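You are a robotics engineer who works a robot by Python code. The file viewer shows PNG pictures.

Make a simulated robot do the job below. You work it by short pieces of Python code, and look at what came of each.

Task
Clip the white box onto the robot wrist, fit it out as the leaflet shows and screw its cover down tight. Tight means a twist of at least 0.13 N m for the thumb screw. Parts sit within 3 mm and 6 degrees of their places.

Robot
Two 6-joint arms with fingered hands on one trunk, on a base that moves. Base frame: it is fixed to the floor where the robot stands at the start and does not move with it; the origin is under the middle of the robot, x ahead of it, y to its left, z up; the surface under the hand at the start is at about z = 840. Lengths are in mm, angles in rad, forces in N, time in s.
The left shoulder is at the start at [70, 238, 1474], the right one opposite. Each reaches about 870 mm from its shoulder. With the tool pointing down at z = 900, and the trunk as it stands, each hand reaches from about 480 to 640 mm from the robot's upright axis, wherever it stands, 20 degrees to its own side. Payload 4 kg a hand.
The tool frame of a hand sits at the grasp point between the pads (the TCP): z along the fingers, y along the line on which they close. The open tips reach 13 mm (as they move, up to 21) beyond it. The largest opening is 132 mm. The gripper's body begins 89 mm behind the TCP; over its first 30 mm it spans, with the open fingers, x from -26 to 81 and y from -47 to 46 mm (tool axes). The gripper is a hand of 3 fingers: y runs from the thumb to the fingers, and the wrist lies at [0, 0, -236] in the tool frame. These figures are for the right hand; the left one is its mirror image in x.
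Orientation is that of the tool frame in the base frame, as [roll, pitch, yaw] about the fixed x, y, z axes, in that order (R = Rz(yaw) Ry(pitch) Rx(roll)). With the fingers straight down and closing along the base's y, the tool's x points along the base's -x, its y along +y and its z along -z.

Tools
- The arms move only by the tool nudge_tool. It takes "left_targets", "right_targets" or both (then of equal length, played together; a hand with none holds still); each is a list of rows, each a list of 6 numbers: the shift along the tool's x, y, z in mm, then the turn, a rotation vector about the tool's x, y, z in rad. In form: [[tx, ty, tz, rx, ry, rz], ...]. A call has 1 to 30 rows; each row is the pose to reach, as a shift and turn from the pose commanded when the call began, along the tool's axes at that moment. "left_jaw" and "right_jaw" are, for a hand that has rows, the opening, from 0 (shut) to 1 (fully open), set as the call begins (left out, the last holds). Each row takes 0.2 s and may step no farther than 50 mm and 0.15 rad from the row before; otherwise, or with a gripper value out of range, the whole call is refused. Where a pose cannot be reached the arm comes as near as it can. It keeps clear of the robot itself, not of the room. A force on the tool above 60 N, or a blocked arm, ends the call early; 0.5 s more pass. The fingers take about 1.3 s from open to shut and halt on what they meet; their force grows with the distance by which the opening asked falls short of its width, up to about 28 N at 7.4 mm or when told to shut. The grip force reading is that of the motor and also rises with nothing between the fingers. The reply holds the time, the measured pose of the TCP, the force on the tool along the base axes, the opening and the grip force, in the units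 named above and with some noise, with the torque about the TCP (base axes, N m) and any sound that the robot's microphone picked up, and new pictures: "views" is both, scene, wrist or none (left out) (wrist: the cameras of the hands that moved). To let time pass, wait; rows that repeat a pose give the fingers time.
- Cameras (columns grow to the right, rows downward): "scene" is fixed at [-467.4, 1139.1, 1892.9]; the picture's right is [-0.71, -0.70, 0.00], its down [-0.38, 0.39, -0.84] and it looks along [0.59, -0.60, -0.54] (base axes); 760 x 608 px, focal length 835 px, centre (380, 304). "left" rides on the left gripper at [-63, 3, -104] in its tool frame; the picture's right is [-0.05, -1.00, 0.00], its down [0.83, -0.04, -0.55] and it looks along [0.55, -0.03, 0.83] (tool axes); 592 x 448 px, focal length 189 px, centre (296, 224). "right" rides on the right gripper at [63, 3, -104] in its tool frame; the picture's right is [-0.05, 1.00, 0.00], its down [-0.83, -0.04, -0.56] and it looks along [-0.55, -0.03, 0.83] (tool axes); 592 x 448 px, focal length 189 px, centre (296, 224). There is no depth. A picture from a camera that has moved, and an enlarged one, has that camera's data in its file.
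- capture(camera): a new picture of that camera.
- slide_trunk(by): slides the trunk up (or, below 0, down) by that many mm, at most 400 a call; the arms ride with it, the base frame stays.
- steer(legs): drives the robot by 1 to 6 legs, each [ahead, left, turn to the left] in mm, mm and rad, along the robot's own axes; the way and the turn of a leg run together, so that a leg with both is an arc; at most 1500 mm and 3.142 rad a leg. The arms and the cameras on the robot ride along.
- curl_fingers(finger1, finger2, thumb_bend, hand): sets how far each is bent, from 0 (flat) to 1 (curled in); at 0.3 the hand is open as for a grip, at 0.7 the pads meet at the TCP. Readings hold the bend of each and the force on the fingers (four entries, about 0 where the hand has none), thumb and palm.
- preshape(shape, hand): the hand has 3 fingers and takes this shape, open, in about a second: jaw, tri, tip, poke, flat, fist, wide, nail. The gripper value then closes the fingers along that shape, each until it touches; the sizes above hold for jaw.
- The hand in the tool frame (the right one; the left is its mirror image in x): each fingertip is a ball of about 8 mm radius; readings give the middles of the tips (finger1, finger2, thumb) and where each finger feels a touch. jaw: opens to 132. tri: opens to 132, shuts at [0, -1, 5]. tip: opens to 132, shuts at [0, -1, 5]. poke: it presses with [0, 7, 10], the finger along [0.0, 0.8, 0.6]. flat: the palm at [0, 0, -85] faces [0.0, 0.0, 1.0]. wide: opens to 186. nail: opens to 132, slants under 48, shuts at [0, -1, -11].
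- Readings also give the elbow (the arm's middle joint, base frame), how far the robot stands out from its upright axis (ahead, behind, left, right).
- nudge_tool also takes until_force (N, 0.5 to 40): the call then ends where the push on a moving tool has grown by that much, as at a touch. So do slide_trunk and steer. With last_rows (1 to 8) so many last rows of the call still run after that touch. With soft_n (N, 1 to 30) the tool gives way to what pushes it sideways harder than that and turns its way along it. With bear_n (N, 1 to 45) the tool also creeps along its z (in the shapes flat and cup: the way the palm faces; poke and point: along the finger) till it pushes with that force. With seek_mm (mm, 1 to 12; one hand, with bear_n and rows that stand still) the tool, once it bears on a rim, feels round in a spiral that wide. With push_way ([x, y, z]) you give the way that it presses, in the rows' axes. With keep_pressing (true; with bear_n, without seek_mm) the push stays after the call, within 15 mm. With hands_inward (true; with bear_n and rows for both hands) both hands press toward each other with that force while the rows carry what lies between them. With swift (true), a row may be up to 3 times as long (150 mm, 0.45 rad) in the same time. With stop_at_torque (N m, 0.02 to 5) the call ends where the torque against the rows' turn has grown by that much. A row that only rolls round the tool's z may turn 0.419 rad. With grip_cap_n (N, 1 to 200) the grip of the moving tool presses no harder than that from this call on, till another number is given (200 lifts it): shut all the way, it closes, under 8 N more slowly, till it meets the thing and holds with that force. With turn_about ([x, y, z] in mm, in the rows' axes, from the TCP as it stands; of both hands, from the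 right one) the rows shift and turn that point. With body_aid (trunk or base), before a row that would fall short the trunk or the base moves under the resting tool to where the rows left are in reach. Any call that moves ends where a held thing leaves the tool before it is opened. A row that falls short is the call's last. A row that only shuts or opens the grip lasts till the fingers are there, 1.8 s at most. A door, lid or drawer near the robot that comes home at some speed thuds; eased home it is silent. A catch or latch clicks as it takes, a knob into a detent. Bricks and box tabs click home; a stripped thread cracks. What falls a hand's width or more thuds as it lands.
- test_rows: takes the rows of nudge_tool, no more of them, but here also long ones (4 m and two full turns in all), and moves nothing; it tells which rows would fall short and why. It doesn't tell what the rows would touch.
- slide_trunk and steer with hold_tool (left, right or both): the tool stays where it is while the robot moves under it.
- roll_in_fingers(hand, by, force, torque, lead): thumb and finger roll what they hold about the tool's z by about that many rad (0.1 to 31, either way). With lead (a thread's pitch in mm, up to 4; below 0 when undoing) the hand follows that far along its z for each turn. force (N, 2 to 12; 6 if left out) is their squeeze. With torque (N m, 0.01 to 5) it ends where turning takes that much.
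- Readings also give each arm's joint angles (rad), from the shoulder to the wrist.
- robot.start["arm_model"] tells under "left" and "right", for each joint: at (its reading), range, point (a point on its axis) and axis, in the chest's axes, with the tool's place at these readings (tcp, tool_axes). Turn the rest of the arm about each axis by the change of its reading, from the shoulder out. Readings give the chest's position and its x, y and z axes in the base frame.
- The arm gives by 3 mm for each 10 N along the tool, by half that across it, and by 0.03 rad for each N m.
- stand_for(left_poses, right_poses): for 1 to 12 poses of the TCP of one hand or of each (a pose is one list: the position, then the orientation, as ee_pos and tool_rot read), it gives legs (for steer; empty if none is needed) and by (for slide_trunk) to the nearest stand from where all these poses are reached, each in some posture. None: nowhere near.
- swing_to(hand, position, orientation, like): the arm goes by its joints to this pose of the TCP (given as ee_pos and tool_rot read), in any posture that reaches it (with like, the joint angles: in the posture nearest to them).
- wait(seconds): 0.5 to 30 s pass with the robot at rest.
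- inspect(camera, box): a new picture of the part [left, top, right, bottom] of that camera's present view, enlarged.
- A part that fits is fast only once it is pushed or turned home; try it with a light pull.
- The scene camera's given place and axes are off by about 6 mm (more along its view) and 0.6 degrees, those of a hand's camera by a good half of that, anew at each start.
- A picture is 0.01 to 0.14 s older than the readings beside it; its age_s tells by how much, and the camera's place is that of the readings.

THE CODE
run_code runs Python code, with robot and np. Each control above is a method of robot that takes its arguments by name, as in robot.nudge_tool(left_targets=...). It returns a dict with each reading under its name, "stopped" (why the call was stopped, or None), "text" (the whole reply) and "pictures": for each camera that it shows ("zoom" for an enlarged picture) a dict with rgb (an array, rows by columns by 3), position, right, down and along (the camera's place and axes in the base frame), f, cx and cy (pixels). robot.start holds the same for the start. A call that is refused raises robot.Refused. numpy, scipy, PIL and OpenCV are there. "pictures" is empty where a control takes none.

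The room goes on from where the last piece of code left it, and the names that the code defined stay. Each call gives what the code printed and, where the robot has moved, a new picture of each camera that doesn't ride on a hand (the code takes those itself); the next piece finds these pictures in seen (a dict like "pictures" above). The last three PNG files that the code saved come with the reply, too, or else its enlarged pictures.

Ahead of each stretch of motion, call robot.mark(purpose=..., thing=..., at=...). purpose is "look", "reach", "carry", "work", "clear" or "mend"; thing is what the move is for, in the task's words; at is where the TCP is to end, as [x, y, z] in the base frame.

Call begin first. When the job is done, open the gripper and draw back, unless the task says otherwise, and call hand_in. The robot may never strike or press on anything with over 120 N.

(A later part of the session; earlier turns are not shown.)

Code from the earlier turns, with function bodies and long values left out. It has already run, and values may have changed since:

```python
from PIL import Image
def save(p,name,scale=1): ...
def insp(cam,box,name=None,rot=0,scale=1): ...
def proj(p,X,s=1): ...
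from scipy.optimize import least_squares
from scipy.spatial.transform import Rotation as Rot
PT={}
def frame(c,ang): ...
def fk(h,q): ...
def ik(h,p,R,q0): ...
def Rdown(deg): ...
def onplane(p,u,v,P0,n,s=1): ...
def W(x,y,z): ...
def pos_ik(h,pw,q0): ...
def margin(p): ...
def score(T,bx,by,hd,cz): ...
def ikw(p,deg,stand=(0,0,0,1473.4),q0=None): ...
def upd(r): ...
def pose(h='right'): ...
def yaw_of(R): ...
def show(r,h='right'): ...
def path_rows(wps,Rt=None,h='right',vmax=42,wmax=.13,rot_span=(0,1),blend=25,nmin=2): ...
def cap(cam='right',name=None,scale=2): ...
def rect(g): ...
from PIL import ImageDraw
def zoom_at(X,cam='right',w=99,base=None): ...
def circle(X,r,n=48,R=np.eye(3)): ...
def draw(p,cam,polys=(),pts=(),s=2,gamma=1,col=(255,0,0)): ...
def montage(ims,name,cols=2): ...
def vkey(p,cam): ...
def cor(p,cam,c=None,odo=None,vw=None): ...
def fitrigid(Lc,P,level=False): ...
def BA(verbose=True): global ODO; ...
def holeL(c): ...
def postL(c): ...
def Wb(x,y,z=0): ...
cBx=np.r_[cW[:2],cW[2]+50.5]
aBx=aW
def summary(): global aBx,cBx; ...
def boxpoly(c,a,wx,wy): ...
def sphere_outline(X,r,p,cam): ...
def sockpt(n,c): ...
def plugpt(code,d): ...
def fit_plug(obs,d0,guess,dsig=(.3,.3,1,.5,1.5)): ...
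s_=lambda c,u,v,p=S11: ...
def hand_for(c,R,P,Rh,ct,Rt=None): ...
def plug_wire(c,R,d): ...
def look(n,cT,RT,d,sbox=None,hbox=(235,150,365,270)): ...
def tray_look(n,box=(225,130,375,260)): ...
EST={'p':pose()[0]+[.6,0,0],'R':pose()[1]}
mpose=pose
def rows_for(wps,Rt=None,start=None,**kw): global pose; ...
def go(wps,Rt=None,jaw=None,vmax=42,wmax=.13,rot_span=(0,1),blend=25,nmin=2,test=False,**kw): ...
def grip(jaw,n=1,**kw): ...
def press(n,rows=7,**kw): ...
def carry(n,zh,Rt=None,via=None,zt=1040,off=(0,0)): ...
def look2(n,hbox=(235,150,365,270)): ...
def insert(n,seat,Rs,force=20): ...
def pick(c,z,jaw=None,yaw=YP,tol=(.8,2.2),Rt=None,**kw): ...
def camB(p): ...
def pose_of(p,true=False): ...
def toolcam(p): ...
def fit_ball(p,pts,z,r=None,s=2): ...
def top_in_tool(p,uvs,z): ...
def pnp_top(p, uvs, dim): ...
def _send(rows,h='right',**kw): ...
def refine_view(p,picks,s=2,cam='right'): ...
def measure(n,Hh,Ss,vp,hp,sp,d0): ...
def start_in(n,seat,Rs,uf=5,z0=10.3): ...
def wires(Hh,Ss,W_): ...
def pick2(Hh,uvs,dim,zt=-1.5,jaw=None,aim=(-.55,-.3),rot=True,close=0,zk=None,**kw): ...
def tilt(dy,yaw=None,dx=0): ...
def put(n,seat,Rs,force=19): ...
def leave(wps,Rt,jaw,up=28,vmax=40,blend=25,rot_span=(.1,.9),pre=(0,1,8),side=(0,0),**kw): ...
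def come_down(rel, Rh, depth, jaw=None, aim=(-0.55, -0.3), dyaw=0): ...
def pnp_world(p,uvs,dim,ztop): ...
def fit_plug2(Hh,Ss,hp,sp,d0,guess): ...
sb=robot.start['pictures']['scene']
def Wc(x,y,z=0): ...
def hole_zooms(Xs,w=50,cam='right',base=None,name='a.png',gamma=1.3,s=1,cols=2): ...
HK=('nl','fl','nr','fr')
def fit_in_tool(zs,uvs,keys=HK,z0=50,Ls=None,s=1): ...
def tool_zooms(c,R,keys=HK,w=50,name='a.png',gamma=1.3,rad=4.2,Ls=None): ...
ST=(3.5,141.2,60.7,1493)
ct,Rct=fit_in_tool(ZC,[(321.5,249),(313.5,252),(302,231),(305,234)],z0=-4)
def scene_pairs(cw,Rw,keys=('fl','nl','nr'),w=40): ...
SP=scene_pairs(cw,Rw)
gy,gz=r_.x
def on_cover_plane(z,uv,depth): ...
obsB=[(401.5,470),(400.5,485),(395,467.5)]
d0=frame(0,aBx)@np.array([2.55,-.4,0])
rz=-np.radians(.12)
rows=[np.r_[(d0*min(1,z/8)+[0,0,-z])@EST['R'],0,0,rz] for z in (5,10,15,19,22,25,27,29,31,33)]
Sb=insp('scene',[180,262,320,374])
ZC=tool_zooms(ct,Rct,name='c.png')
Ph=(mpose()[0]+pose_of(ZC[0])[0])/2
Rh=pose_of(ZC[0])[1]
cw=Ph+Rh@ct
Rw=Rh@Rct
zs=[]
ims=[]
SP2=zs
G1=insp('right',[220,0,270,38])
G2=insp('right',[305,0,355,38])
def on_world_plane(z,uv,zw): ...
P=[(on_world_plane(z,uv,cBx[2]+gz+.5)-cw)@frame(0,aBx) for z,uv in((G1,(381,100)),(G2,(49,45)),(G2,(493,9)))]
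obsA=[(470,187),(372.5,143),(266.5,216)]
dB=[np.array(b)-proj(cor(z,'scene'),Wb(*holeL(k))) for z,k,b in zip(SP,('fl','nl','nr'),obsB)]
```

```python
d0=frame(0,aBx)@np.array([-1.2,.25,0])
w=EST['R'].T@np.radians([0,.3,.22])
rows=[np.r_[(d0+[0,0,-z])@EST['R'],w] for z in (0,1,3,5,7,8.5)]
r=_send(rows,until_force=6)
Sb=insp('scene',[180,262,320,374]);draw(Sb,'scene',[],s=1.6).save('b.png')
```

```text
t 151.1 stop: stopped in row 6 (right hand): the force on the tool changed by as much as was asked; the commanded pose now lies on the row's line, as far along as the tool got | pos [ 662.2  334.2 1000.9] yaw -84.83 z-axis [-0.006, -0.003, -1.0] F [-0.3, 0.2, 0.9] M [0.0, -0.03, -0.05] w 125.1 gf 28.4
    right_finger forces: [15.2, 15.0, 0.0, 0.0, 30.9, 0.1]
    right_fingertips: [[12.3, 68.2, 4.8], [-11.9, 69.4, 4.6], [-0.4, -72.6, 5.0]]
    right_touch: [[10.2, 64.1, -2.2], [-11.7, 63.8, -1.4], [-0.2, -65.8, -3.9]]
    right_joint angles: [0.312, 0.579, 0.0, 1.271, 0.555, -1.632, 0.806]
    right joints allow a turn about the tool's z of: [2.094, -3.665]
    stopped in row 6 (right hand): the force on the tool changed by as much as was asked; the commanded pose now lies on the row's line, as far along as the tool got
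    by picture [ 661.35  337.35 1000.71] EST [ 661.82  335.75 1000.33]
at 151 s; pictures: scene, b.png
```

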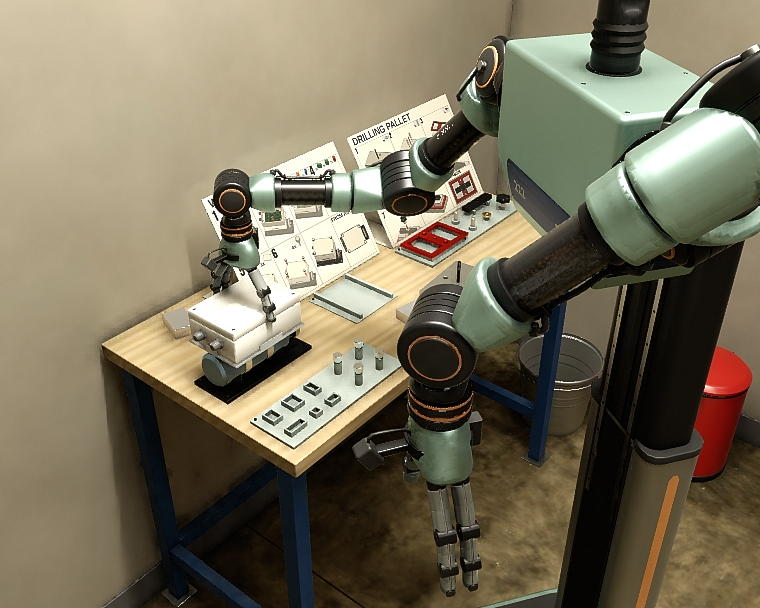

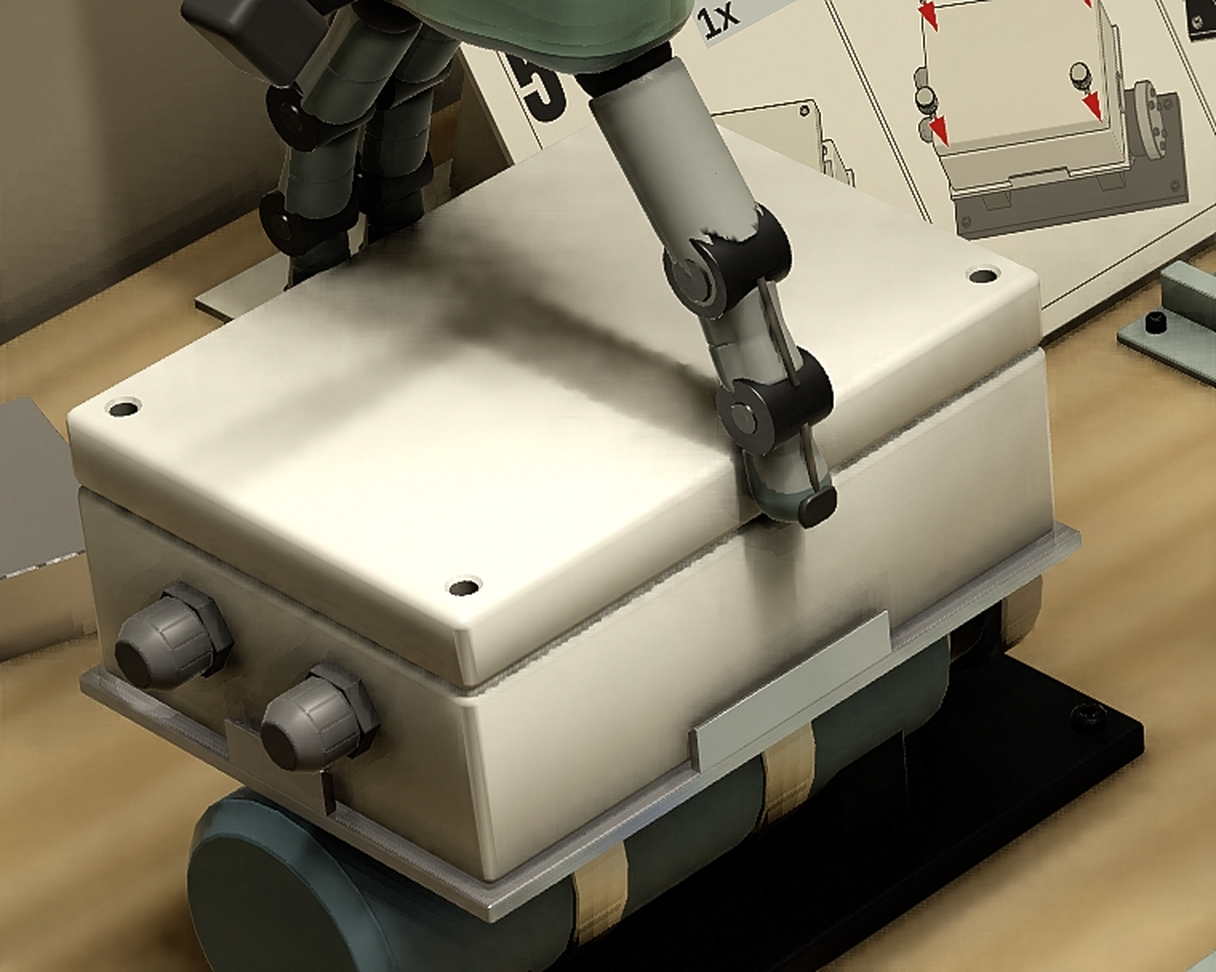

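```python
r=press(8,rows=3)
def corner_zooms(name='a.png'):
    zs=[];ims=[]
    for k,L in (('fl',(64.3,89.3)),('nl',(-64.3,89.3)),('nr',(-64.3,-89.3))):
        z=zoom_at(Wb(L[0],L[1],8),'scene',w=40,base=sb);zs.append(z);A=Wb(*holeL(k))+[0,0,18]
        im=draw(z,'scene',[circle(A,4.2)],s=1,gamma=1.2)
        ImageDraw.Draw(im).text((4,4),str(np.round(proj(cor(z,'scene'),A),1)),fill=(0,0,255));ims.append(im)
    montage(ims,name);return zs
SP3=corner_zooms()
ZC=tool_zooms(ct,Rct,name='c.png',gamma=.6)
```

```text
t 152.0 stop: None | pos [ 662.5  334.2 1000.4] yaw -84.83 z-axis [-0.006, -0.003, -1.0] F [-2.6, -0.3, 8.0] M [-0.01, 0.04, -0.05] w 124.8 gf 28.7
    right_mean force: [-1.33, 0.09, 4.73]
    right_finger forces: [14.1, 15.0, 0.0, 0.0, 32.0, 0.1]
    right_fingertips: [[12.3, 68.2, 4.8], [-11.9, 69.4, 4.6], [0.4, -73.0, 3.8]]
    right_touch: [[11.5, 63.7, -2.1], [-12.4, 63.7, -2.2], [0.4, -65.9, -5.6]]
    right_joint angles: [0.316, 0.578, 0.0, 1.262, 0.553, -1.627, 0.801]
    right joints allow a turn about the tool's z of: [2.094, -3.665]
    by picture [ 661.68  337.44 1000.25] EST [662.48 335.87 996.17]
at 152 s; pictures: scene, a.png, c.png
```

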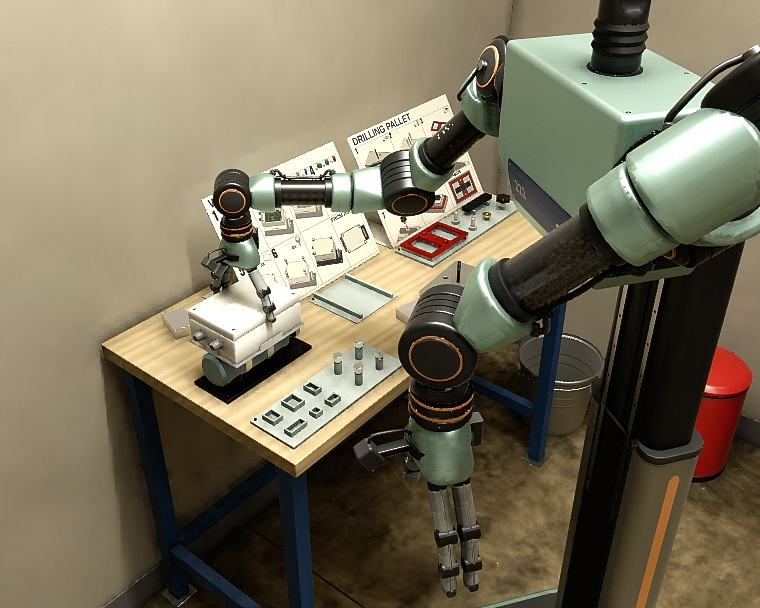

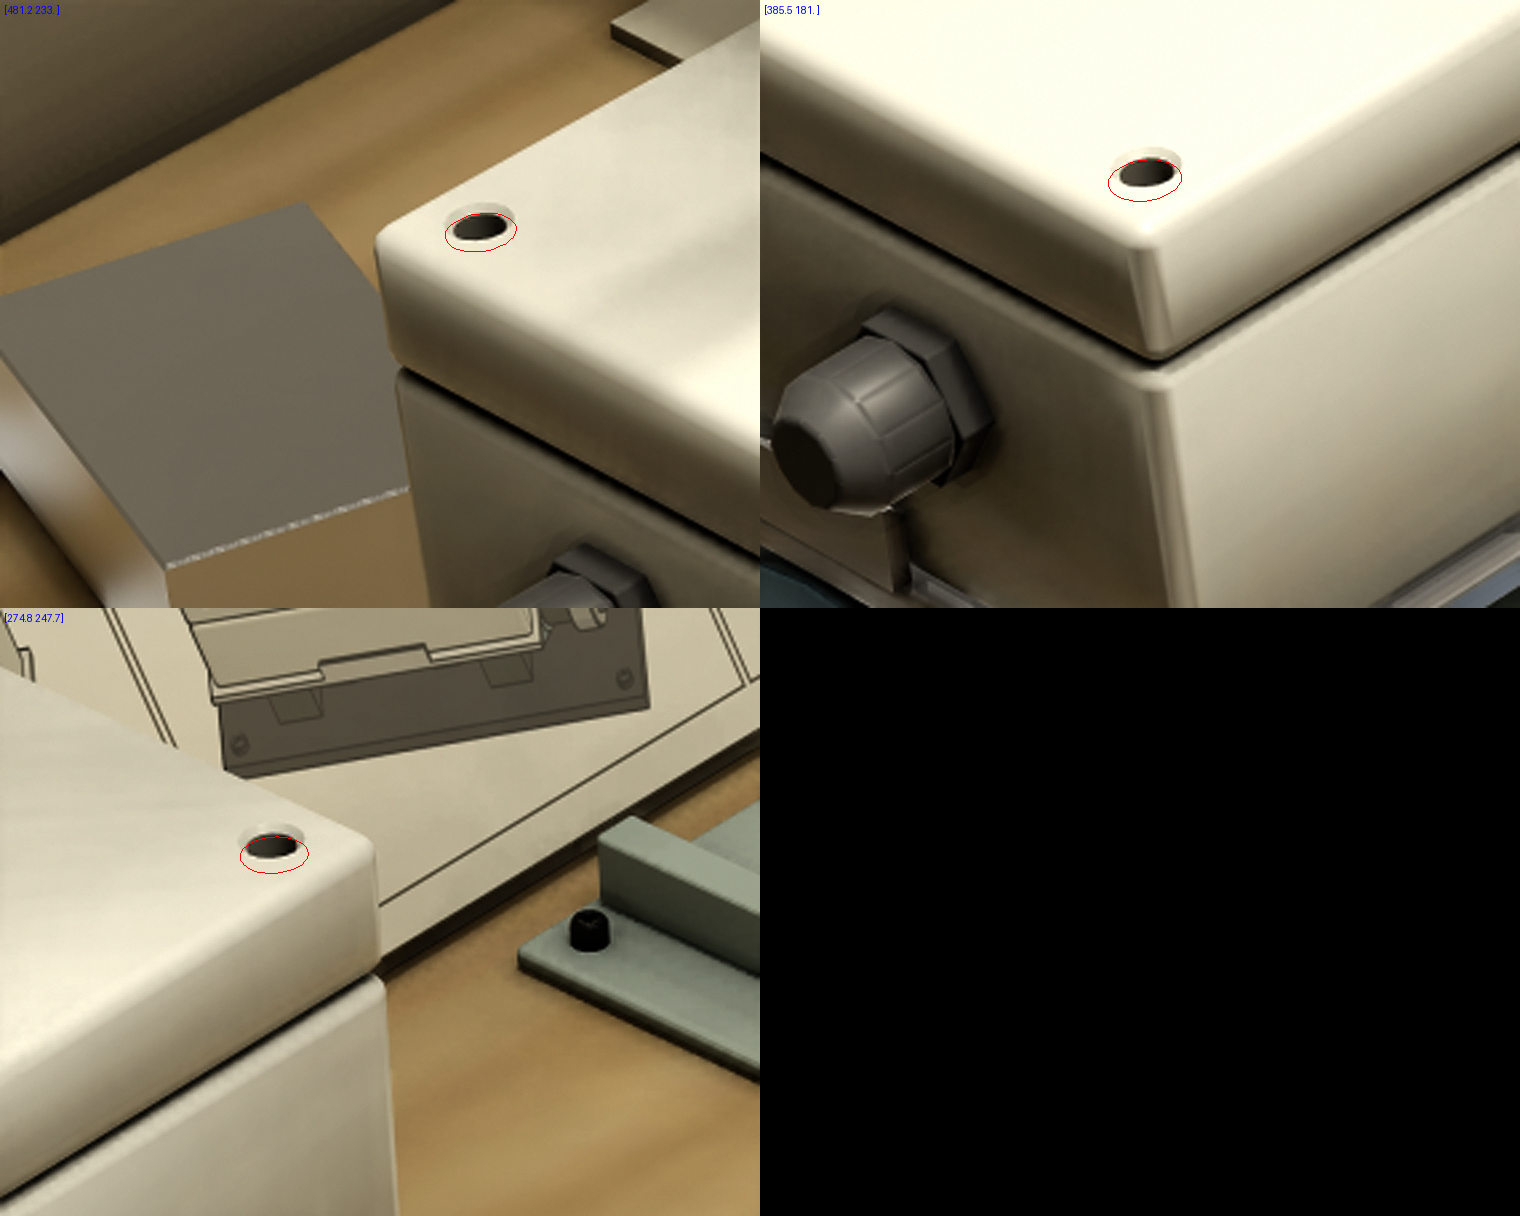

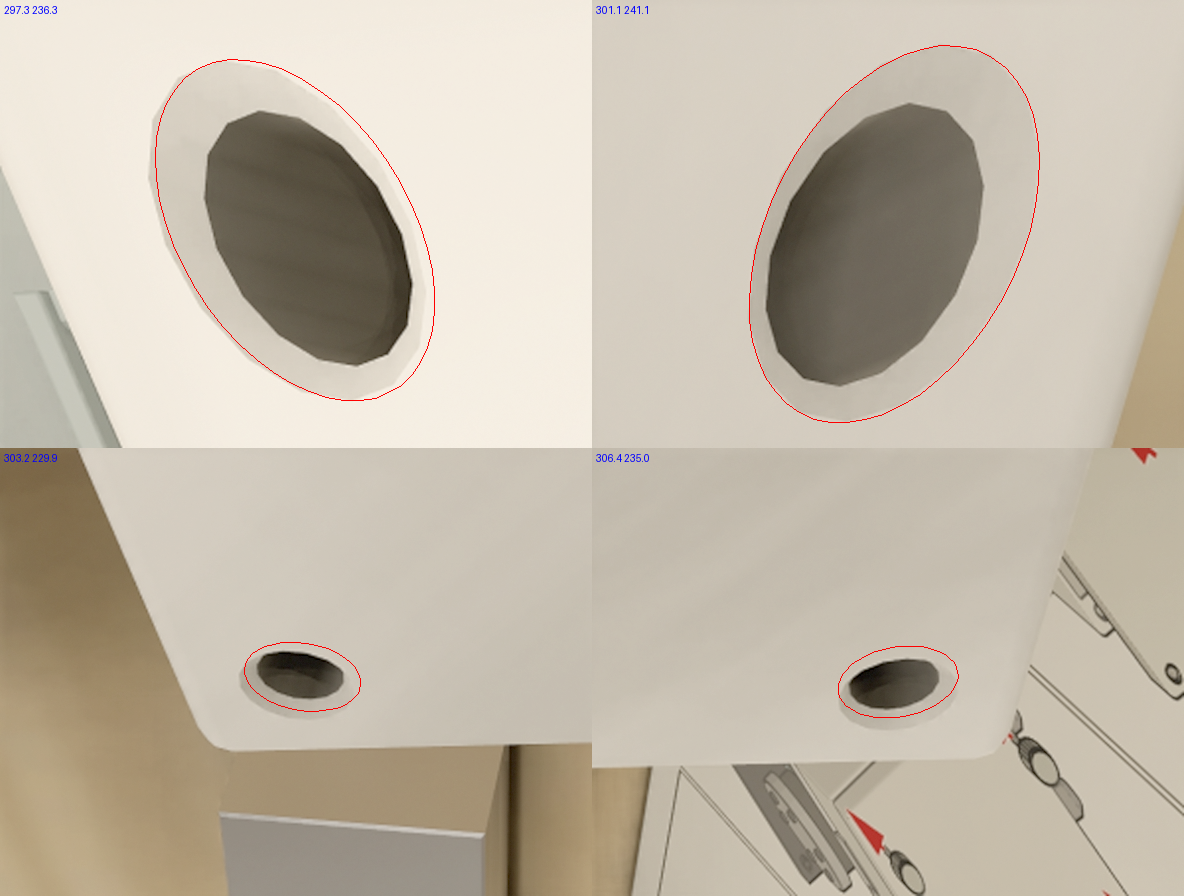

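```python
SC={k:np.array(PT['s_'+k]) for k in HK};print(SC)
ims=[];SZ={}
for k in ('fl','fr','nl','nr'):
    z=zoom_at(SC[k]-[0,0,18],'scene',w=44,base=sb);SZ[k]=z
    ims.append(draw(z,'scene',[circle(SC[k],9.75),circle(SC[k]-[0,0,12],9.75)],s=1,gamma=.7))
montage(ims,'a.png')
L1=insp('scene',[285,226,315,250],'b.png')
```

```text
{'nl': array([458.65, 224.66, 892.3 ]), 'fl': array([513.52, 229.07, 892.34]), 'nr': array([464.16, 159.85, 892.3 ]), 'fr': array([518.61, 164.32, 892.36])}
at 152 s; pictures: a.png, b.png
```

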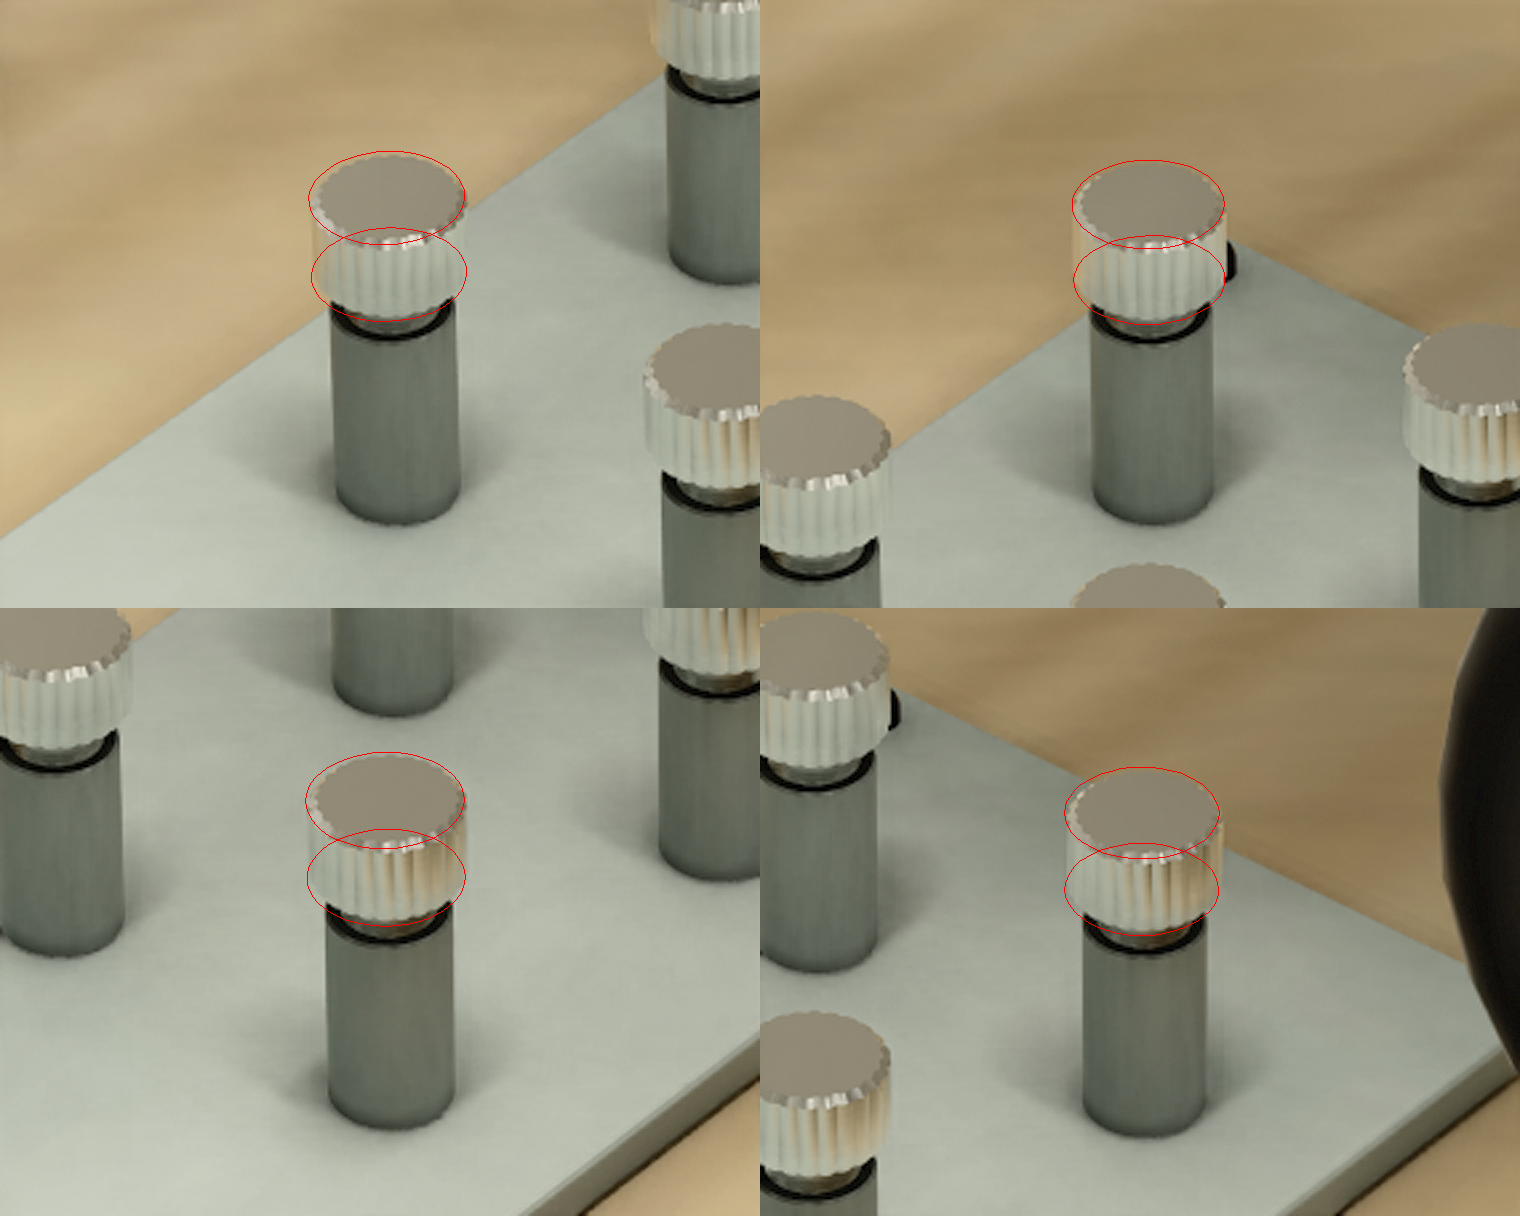

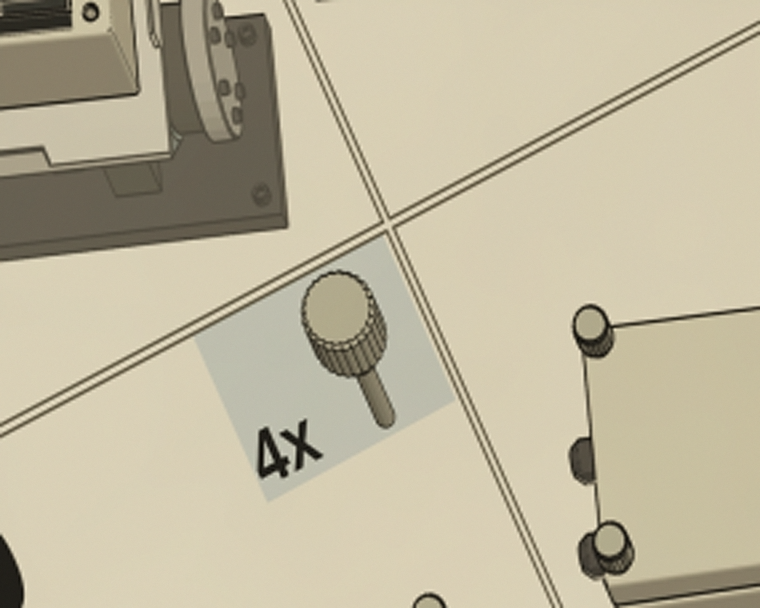

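```python
ZT=cBx[2]+20
HO={k:Wb(*holeL(k))+[0,0,20] for k in HK};print(HO)
q0=np.array([.2,.6,0,1.4,.6,-1.5,0.])
def chk(p,yaw=0):
    q,e,m=ikw(p,yaw,ST,q0=q0);print(np.round(p),np.round(q,2),e,m)
for k in HK:
    for dz in (0,45,80): chk(SC[k]+[0,0,dz],-15)
for k in HK:
    for dz in (16,56): chk(HO[k]+[0,0,dz],56)
for p in ([560,180,1000],[600,200,1040],[620,220,1056],[660,240,1060],[560,240,1030],[560,300,1050],[580,330,1058]): chk(np.array(p,float),30)
```

```text
{'nl': array([ 598.39,  411.49, 1004.91]), 'fl': array([ 708.01,  420.63, 1004.91]), 'nr': array([ 611.68,  252.05, 1004.91]), 'fr': array([ 721.3 ,  261.18, 1004.91])}
[459. 225. 892.] [-0.38  0.42  0.    1.79  0.39 -1.4  -0.16] 0.0 0.61
[459. 225. 937.] [-0.41  0.51  0.    1.94  0.47 -1.49 -0.07] 0.0 0.51
[459. 225. 972.] [-0.43  0.6   0.    2.05  0.54 -1.55  0.02] 0.0 0.46
[514. 229. 892.] [-0.28  0.52  0.    1.66  0.51 -1.37 -0.2 ] 0.0 0.64
[514. 229. 937.] [-0.32  0.62  0.    1.81  0.59 -1.45 -0.11] 0.0 0.56
[514. 229. 972.] [-0.34  0.72  0.    1.91  0.67 -1.49 -0.02] 0.0 0.51
[464. 160. 892.] [-0.57  0.61  0.    1.85  0.54 -1.24 -0.08] 0.0 0.58
[464. 160. 937.] [-0.64  0.78  0.    2.    0.63 -1.26  0.06] 0.0 0.51
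[464. 160. 972.] [-0.71  0.97  0.    2.11  0.72 -1.23  0.22] 0.0 0.4
[519. 164. 892.] [-0.48  0.7   0.    1.72  0.66 -1.21 -0.15] 0.0 0.68
[519. 164. 937.] [-0.56  0.87  0.    1.87  0.76 -1.22 -0.01] 0.0 0.6
[519. 164. 972.] [-0.64  1.06  0.    1.97  0.87 -1.17  0.13] 0.0 0.51
[ 598.  411. 1021.] [ 0.39  0.35  0.    1.35  0.33 -1.76 -1.57] 0.0 0.25
[ 598.  411. 1061.] [ 0.42  0.38  0.    1.44  0.36 -1.86 -1.54] 0.0 0.14
[ 708.  421. 1021.] [ 0.76  0.42  0.    0.71  0.3  -1.52 -1.8 ] 0.0 0.49
[ 708.  421. 1061.] [ 0.74  0.44  0.    0.86  0.32 -1.65 -1.77] 0.0 0.36
[ 612.  252. 1021.] [-0.1   0.86  0.    1.7   0.85 -1.56 -1.39] 0.0 0.45
[ 612.  252. 1061.] [-0.11  0.98  0.    1.78  0.97 -1.58 -1.31] 0.0 0.43
[ 721.  261. 1021.] [ 0.25  0.78  0.    1.21  0.75 -1.56 -1.74] 0.0 0.44
[ 721.  261. 1061.] [ 0.25  0.85  0.    1.3   0.82 -1.64 -1.69] 0.0 0.37
[ 560.  180. 1000.] [-0.56  1.18  0.    1.91  1.02 -1.17 -0.69] 0.0 0.59
[ 600.  200. 1040.] [-0.46  1.28  0.    1.86  1.16 -1.21 -0.74] 0.0 0.66
[ 620.  220. 1056.] [-0.28  1.16  0.    1.79  1.11 -1.39 -0.83] 0.0 0.62
[ 660.  240. 1060.] [-0.05  1.    0.    1.62  1.   -1.55 -1.  ] 0.0 0.46
[ 560.  240. 1030.] [-0.26  0.93  0.    1.91  0.89 -1.52 -0.76] 0.0 0.48
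[ 560.  300. 1050.] [-0.    0.68  0.    1.84  0.69 -1.78 -0.86] 0.0 0.23
[ 580.  330. 1058.] [ 0.14  0.59  0.    1.73  0.61 -1.84 -0.94] 0.0 0.17
at 152 s; pictures: none, as the robot has not moved
```

```python
robot.mark(purpose='clear',thing='cover',at=[652,326,1036])
r=leave([np.array([652,326,1036.])],Rdown(-80),.8,up=20,pre=(0,2,8),vmax=25)
r=upd(robot.preshape(shape='tip',hand='right'));show(r)
robot.mark(purpose='reach',thing='thumb screw',at=[519,164,891])
hs=SC['fr']+[0,-2,26]
wps=[np.array([575,225,1034.]),np.array([525,172,965.]),hs]
go(wps,Rdown(-15),test=True)
SP3=corner_zooms()
```

```text
t 153.6 stop: None | pos [ 650.4  325.2 1037.1] yaw -80.08 z-axis [0.0, 0.003, -1.0] F [0.6, 0.0, 0.3] M [0.03, 0.02, 0.02] w 146.2 gf 0.1
    right_finger forces: [0.0, 0.1, 0.0, 0.0, 0.0, 0.0]
    right_fingertips: [[12.7, 81.8, 1.4], [-12.7, 82.0, 0.2], [-0.4, -83.8, -1.1]]
    right_joint angles: [0.246, 0.651, 0.0, 1.445, 0.637, -1.712, 0.808]
    right joints allow a turn about the tool's z of: [2.094, -3.665]
    by picture [ 650.52  326.15 1036.9 ] EST [ 651.69  325.94 1036.2 ]
t 154.5 stop: None | pos [ 650.6  325.3 1036.9] yaw -80.13 z-axis [0.0, 0.002, -1.0] F [-0.6, 0.0, -0.6] M [-0.05, -0.03, -0.01] w 131.7 gf 0.0
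    right_finger forces: [0.0, 0.0, 0.0, 0.0, 0.0, 0.1]
    right_fingertips: [[11.6, 75.5, 4.7], [-12.2, 74.2, 5.1], [0.1, -74.7, 4.2]]
    right_joint angles: [0.248, 0.651, 0.0, 1.445, 0.637, -1.714, 0.81]
12 every row is in reach
at 155 s; pictures: scene, a.png
```

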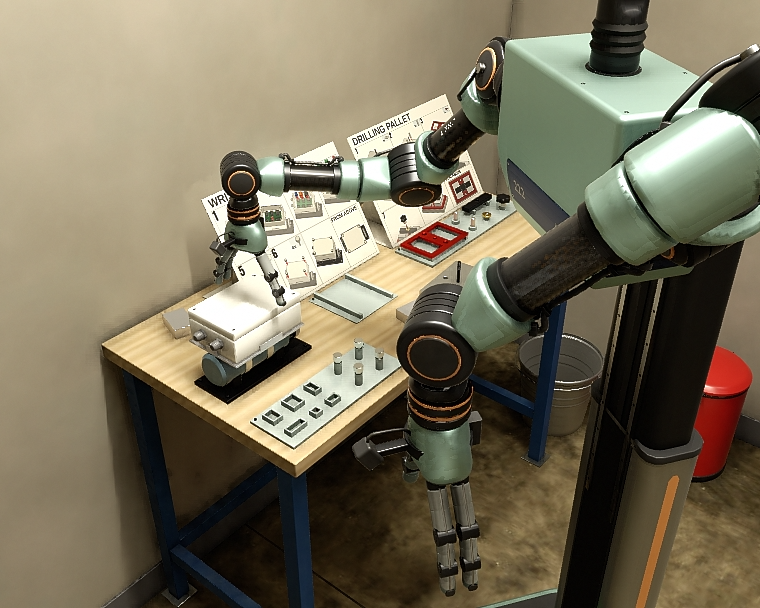

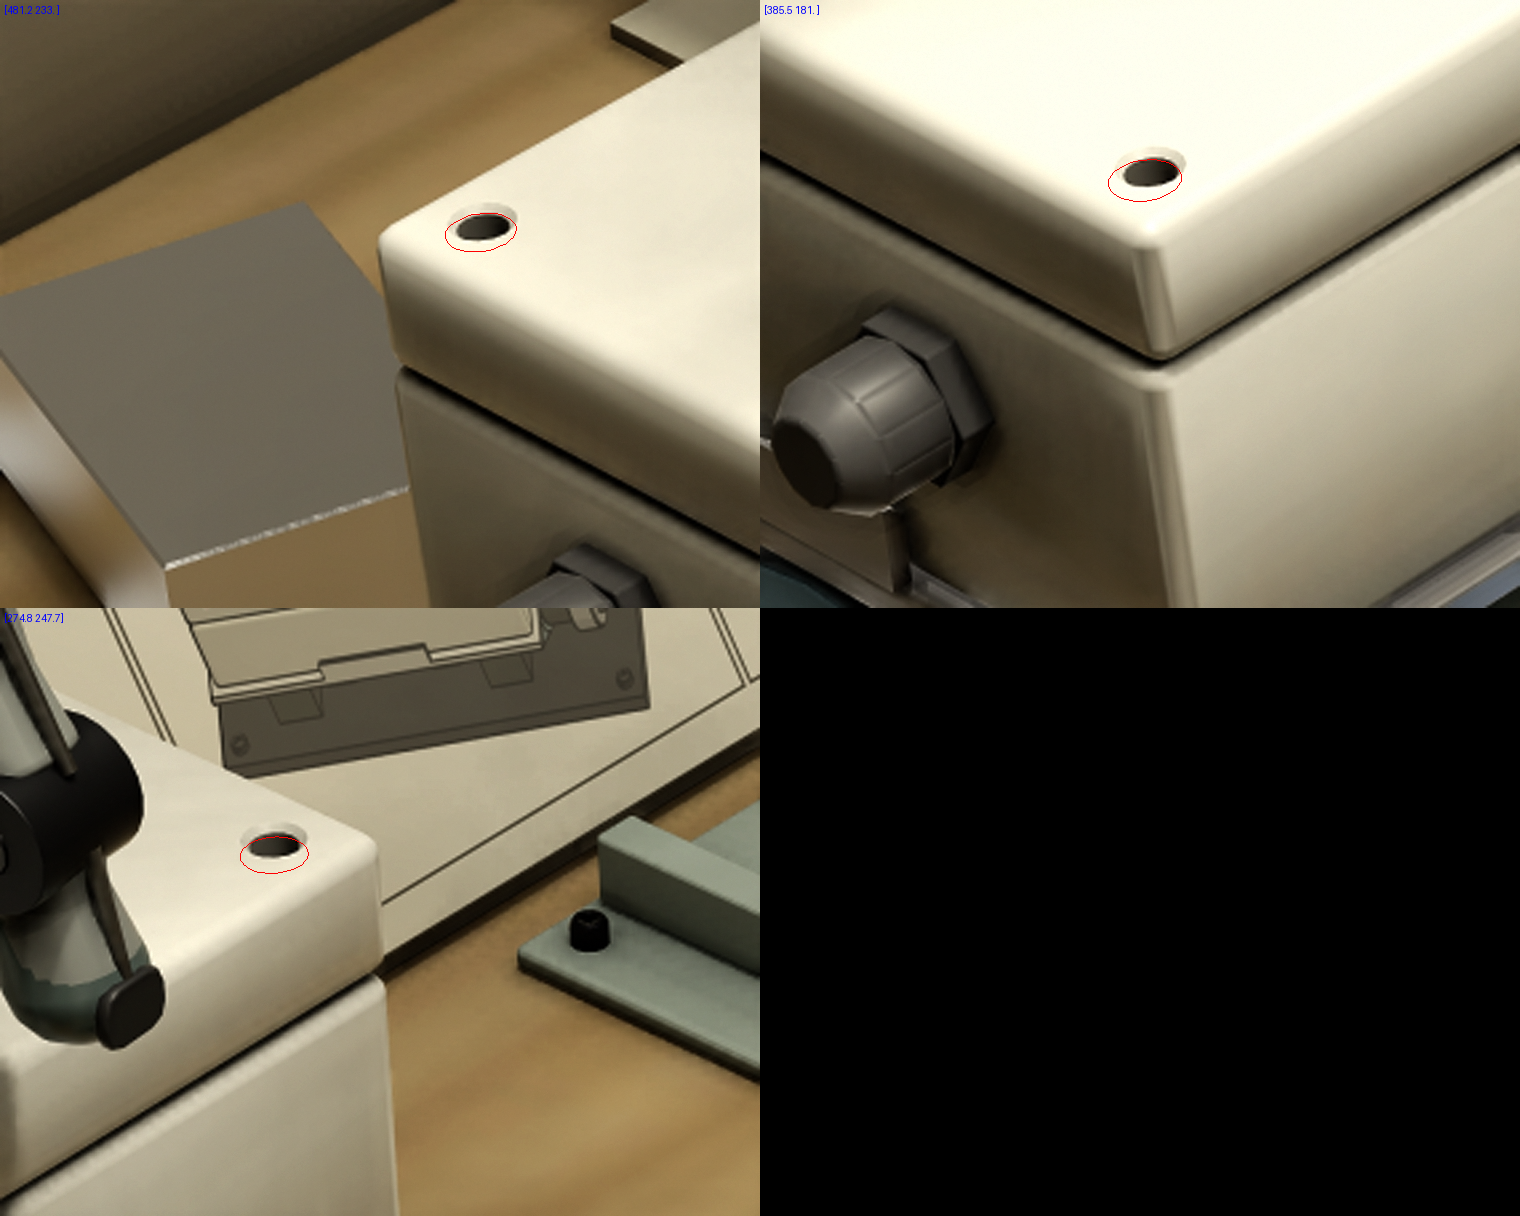

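```python
wps=[np.array([560,215,1032.]),np.array([522,170,965.]),hs]
r=go(wps,Rdown(-15),jaw=.27,rot_span=(0,.9))
hS=cap('right','b.png')
def head_zoom(X,name='a.png',w=70):
    z=zoom_at(X,'right',w=w);draw(z,'right',[circle(X,9.75),circle(X-[0,0,12],9.75)],pts=[X],s=2,gamma=.7).save(name);return z
zS=head_zoom(SC['fr'])
```

```text
t 157.6 stop: None | pos [518.6 163.9 919. ] yaw -15.39 z-axis [-0.001, 0.002, -1.0] F [-0.7, 0.4, 0.1] M [0.01, 0.03, -0.03] w 34.2 gf 0.1
    right_finger forces: [0.1, 0.1, 0.0, 0.0, 0.1, 0.0]
    right_fingertips: [[12.5, 25.3, 4.9], [-12.9, 25.6, 4.6], [0.9, -27.3, 4.0]]
    right_joint angles: [-0.539, 0.824, 0.0, 1.813, 0.74, -1.203, -0.054]
    right joints allow a turn about the tool's z of: [2.967, -2.793]
    by picture [518.23 162.8  918.62] EST [518.49 162.94 918.63]
at 158 s; pictures: scene, b.png, a.png
```

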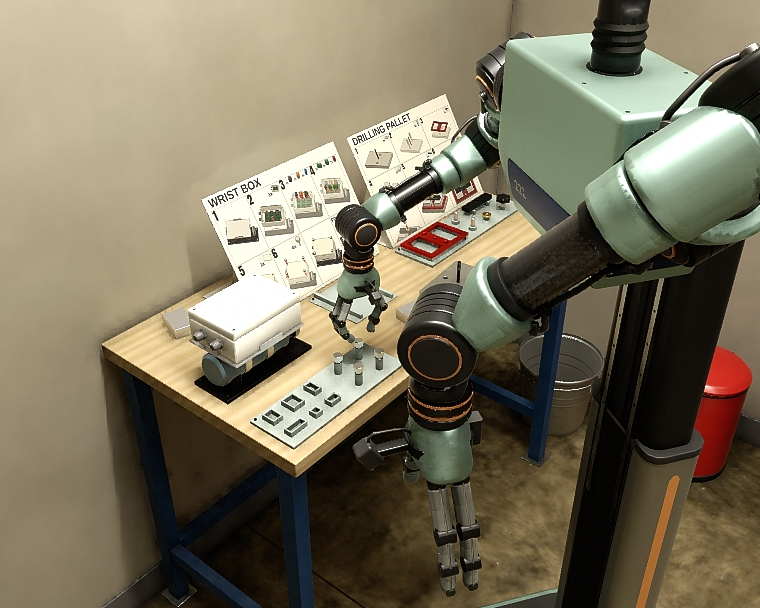

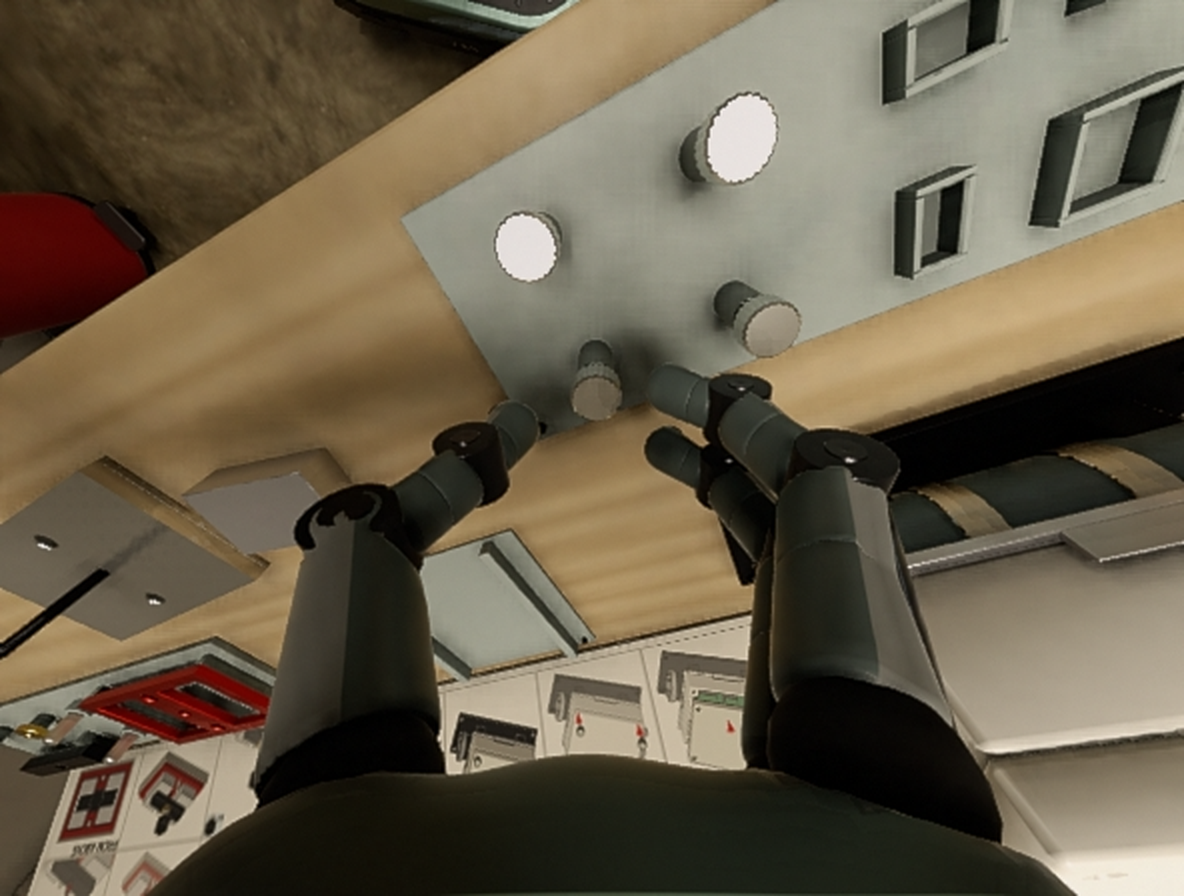

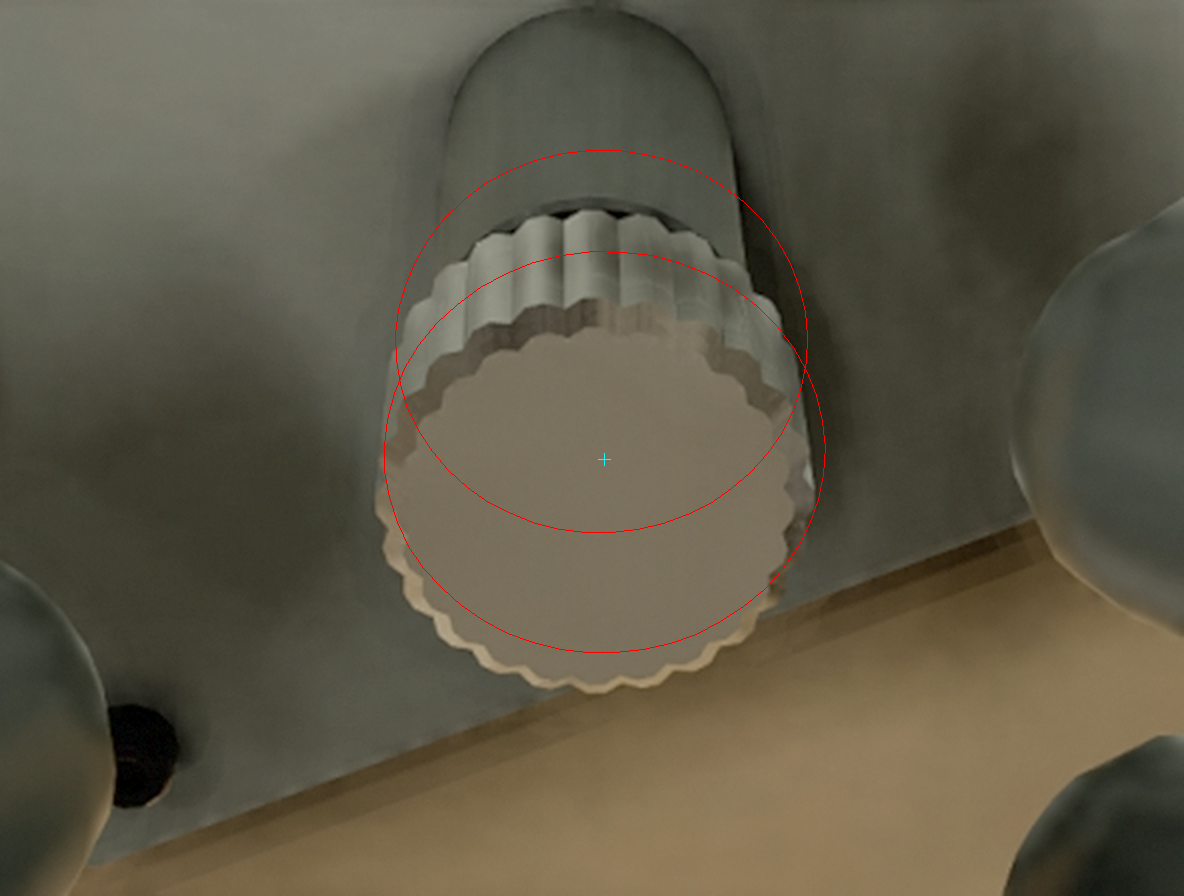

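```python
base=cap('right');ZS={k:zoom_at(SC[k]+[2,-.7,0],'right',w=70,base=base) for k in HK}
def gridded(z,gamma=.8,s=1):
    im=Image.fromarray((255*(z['rgb']/255.)**gamma).astype(np.uint8));return im.resize((int(im.width*s),int(im.height*s)),Image.LANCZOS) if s!=1 else im
montage([gridded(ZS[k]) for k in HK],'a.png')
Sh=zoom_at(SC['fr']+[0,0,10],'scene',w=70,base=sb);save(Sh,'b.png',1.4)
```

```text
at 158 s; pictures: a.png, b.png
```

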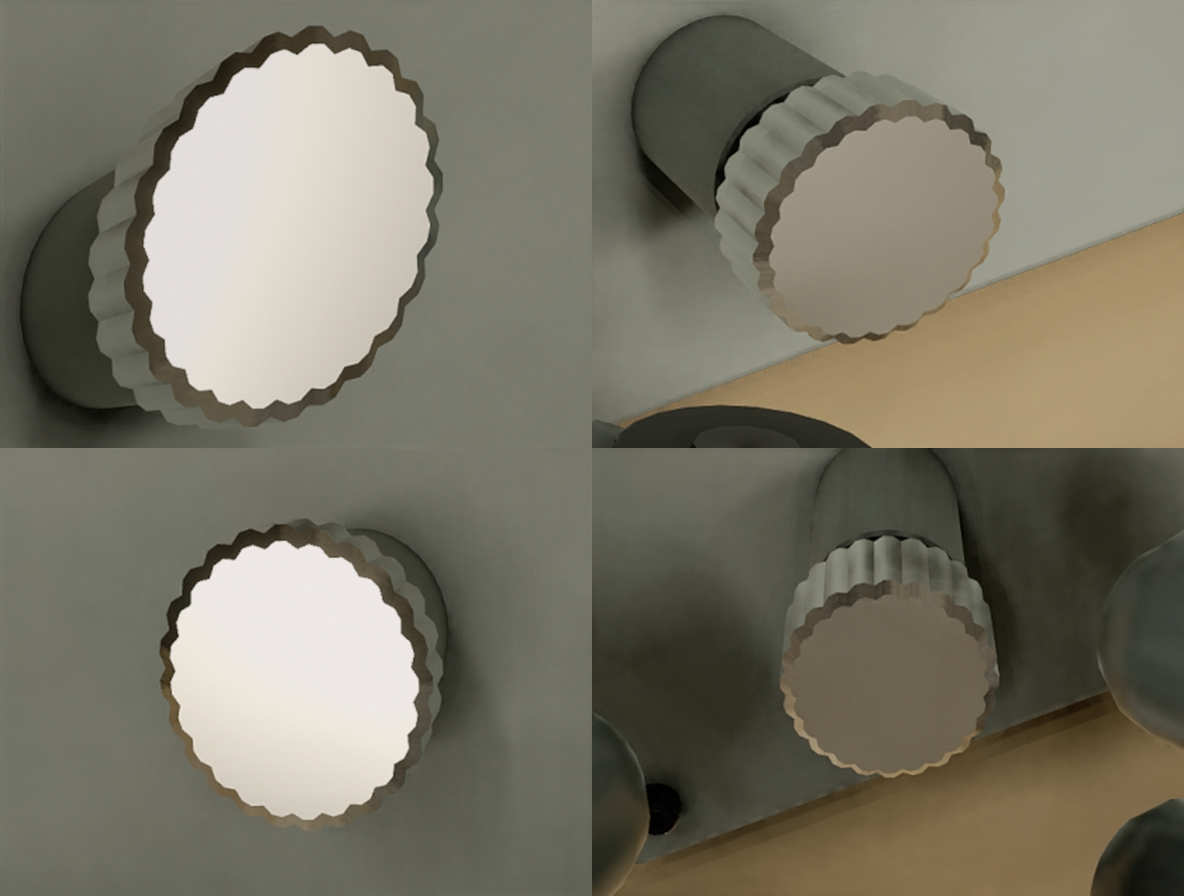

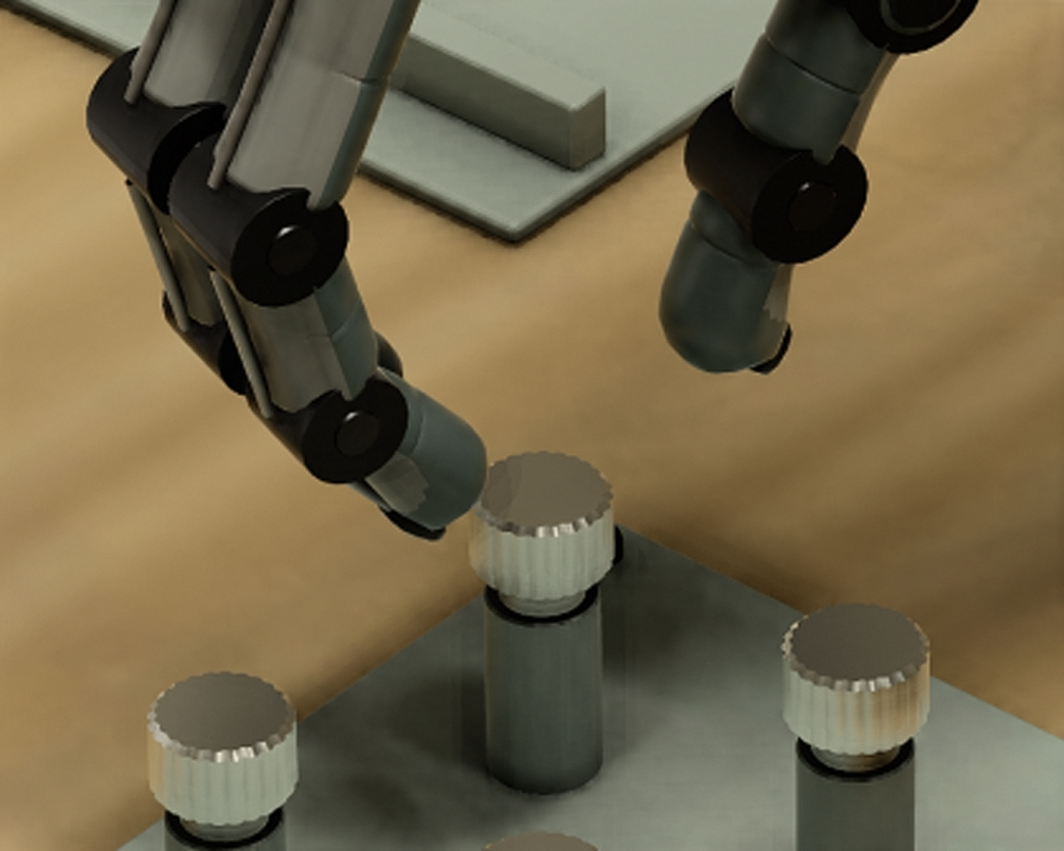

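```python
BB={'nl':(143,434,43,409),'fl':(176,405,117,335),'nr':(170,419,92,370),'fr':(201,396,147,325)}
SL={'nl':(-27.5,32.5,0),'fl':(27.5,32.5,0),'nr':(-27.5,-32.5,0),'fr':(27.5,-32.5,0)}
def bbox(q,X,r,R):
    uv=proj(q,circle(X,r,n=180,R=R));return np.array([uv[:,0].min(),uv[:,0].max(),uv[:,1].min(),uv[:,1].max()])
Ph,Rh=pose_of(ZS['fr']);R0=Rh.T@frame(0,4.7)
def f(x):
    R=Rot.from_rotvec(x[3:6]).as_matrix()@R0
    return np.r_[np.concatenate([bbox(toolcam(ZS[k]),x[:3]+R@np.array(SL[k]),x[6],R)-BB[k] for k in HK]),x[3:5]/.003]
r_=least_squares(f,np.r_[Rh.T@(np.mean(list(SC.values()),0)-Ph),0,0,0,8.8],x_scale=[1,1,1,.01,.01,.01,1])
x=r_.x;R=Rot.from_rotvec(x[3:6]).as_matrix()@R0;st=x[:3]+R@np.array(SL['fr']);RF=x[6]
print(st,np.degrees(x[3:6]),x[6],np.round(r_.fun,1),'world',Ph+Rh@st)
```

```text
[-2.45  1.   26.27] [ 0.07  0.07 -0.07] 8.852689867707634 [ 0.7 -0.4  0.8 -1.3  0.9 -0.  -1.2  1.4  0.4  0.1  0.6  0.8 -2.5  0.7 -0.9 -0.4  0.4  0.4] world [520.83 163.13 892.35]
at 158 s; pictures: none, as the robot has not moved
```

```python
d=st-np.array([-.55,2.,-1.])
r=_send([[d[0],d[1],d[2]*.5,0,0,0],[d[0],d[1],d[2]-3,0,0,0],[d[0],d[1],d[2],0,0,0]])
def head_tool(c,name='a.png',w=90,R=np.eye(3),s=2):
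    base=cap('right');u,v=proj(toolcam(base),c);H,Wd=base['rgb'].shape[:2];h=w*H/Wd
    l=int(u-w/2);t=int(v-h/2);z=insp('right',[l,t,l+w,int(t+h)])
    im=gridded(z,.7,s);dd=ImageDraw.Draw(im)
    uv=proj(toolcam(z),circle(c,RF,R=R),s)-.5;dd.line([tuple(x) for x in np.vstack([uv,uv[:1]])],fill=(255,0,0))
    dd.text((4,4),str(np.round(bbox(toolcam(z),c,RF,R)*s,1)),fill=(0,0,255));im.save(name);return z
zH=head_tool(np.array([-.55,2,-1.]))
Sh=zoom_at(SC['fr']+[0,0,0],'scene',w=60,base=sb);save(Sh,'b.png',1.4)
```

```text
t 158.6 stop: None | pos [519.7 160.6 891.1] yaw -15.39 z-axis [-0.001, 0.002, -1.0] F [-0.7, 0.2, -0.4] M [0.03, -0.02, 0.0] w 34.2 gf 0.1
    right_finger forces: [0.0, 0.0, 0.0, 0.0, 0.1, 0.1]
    right_fingertips: [[12.5, 25.3, 4.9], [-12.9, 25.6, 4.6], [0.9, -27.3, 4.0]]
    right_joint angles: [-0.492, 0.73, 0.0, 1.717, 0.686, -1.189, -0.138]
    right joints allow a turn about the tool's z of: [3.142, -2.793]
    by picture [519.96 160.86 890.68] EST [520.01 161.35 891.27]
at 159 s; pictures: scene, a.png, b.png
```

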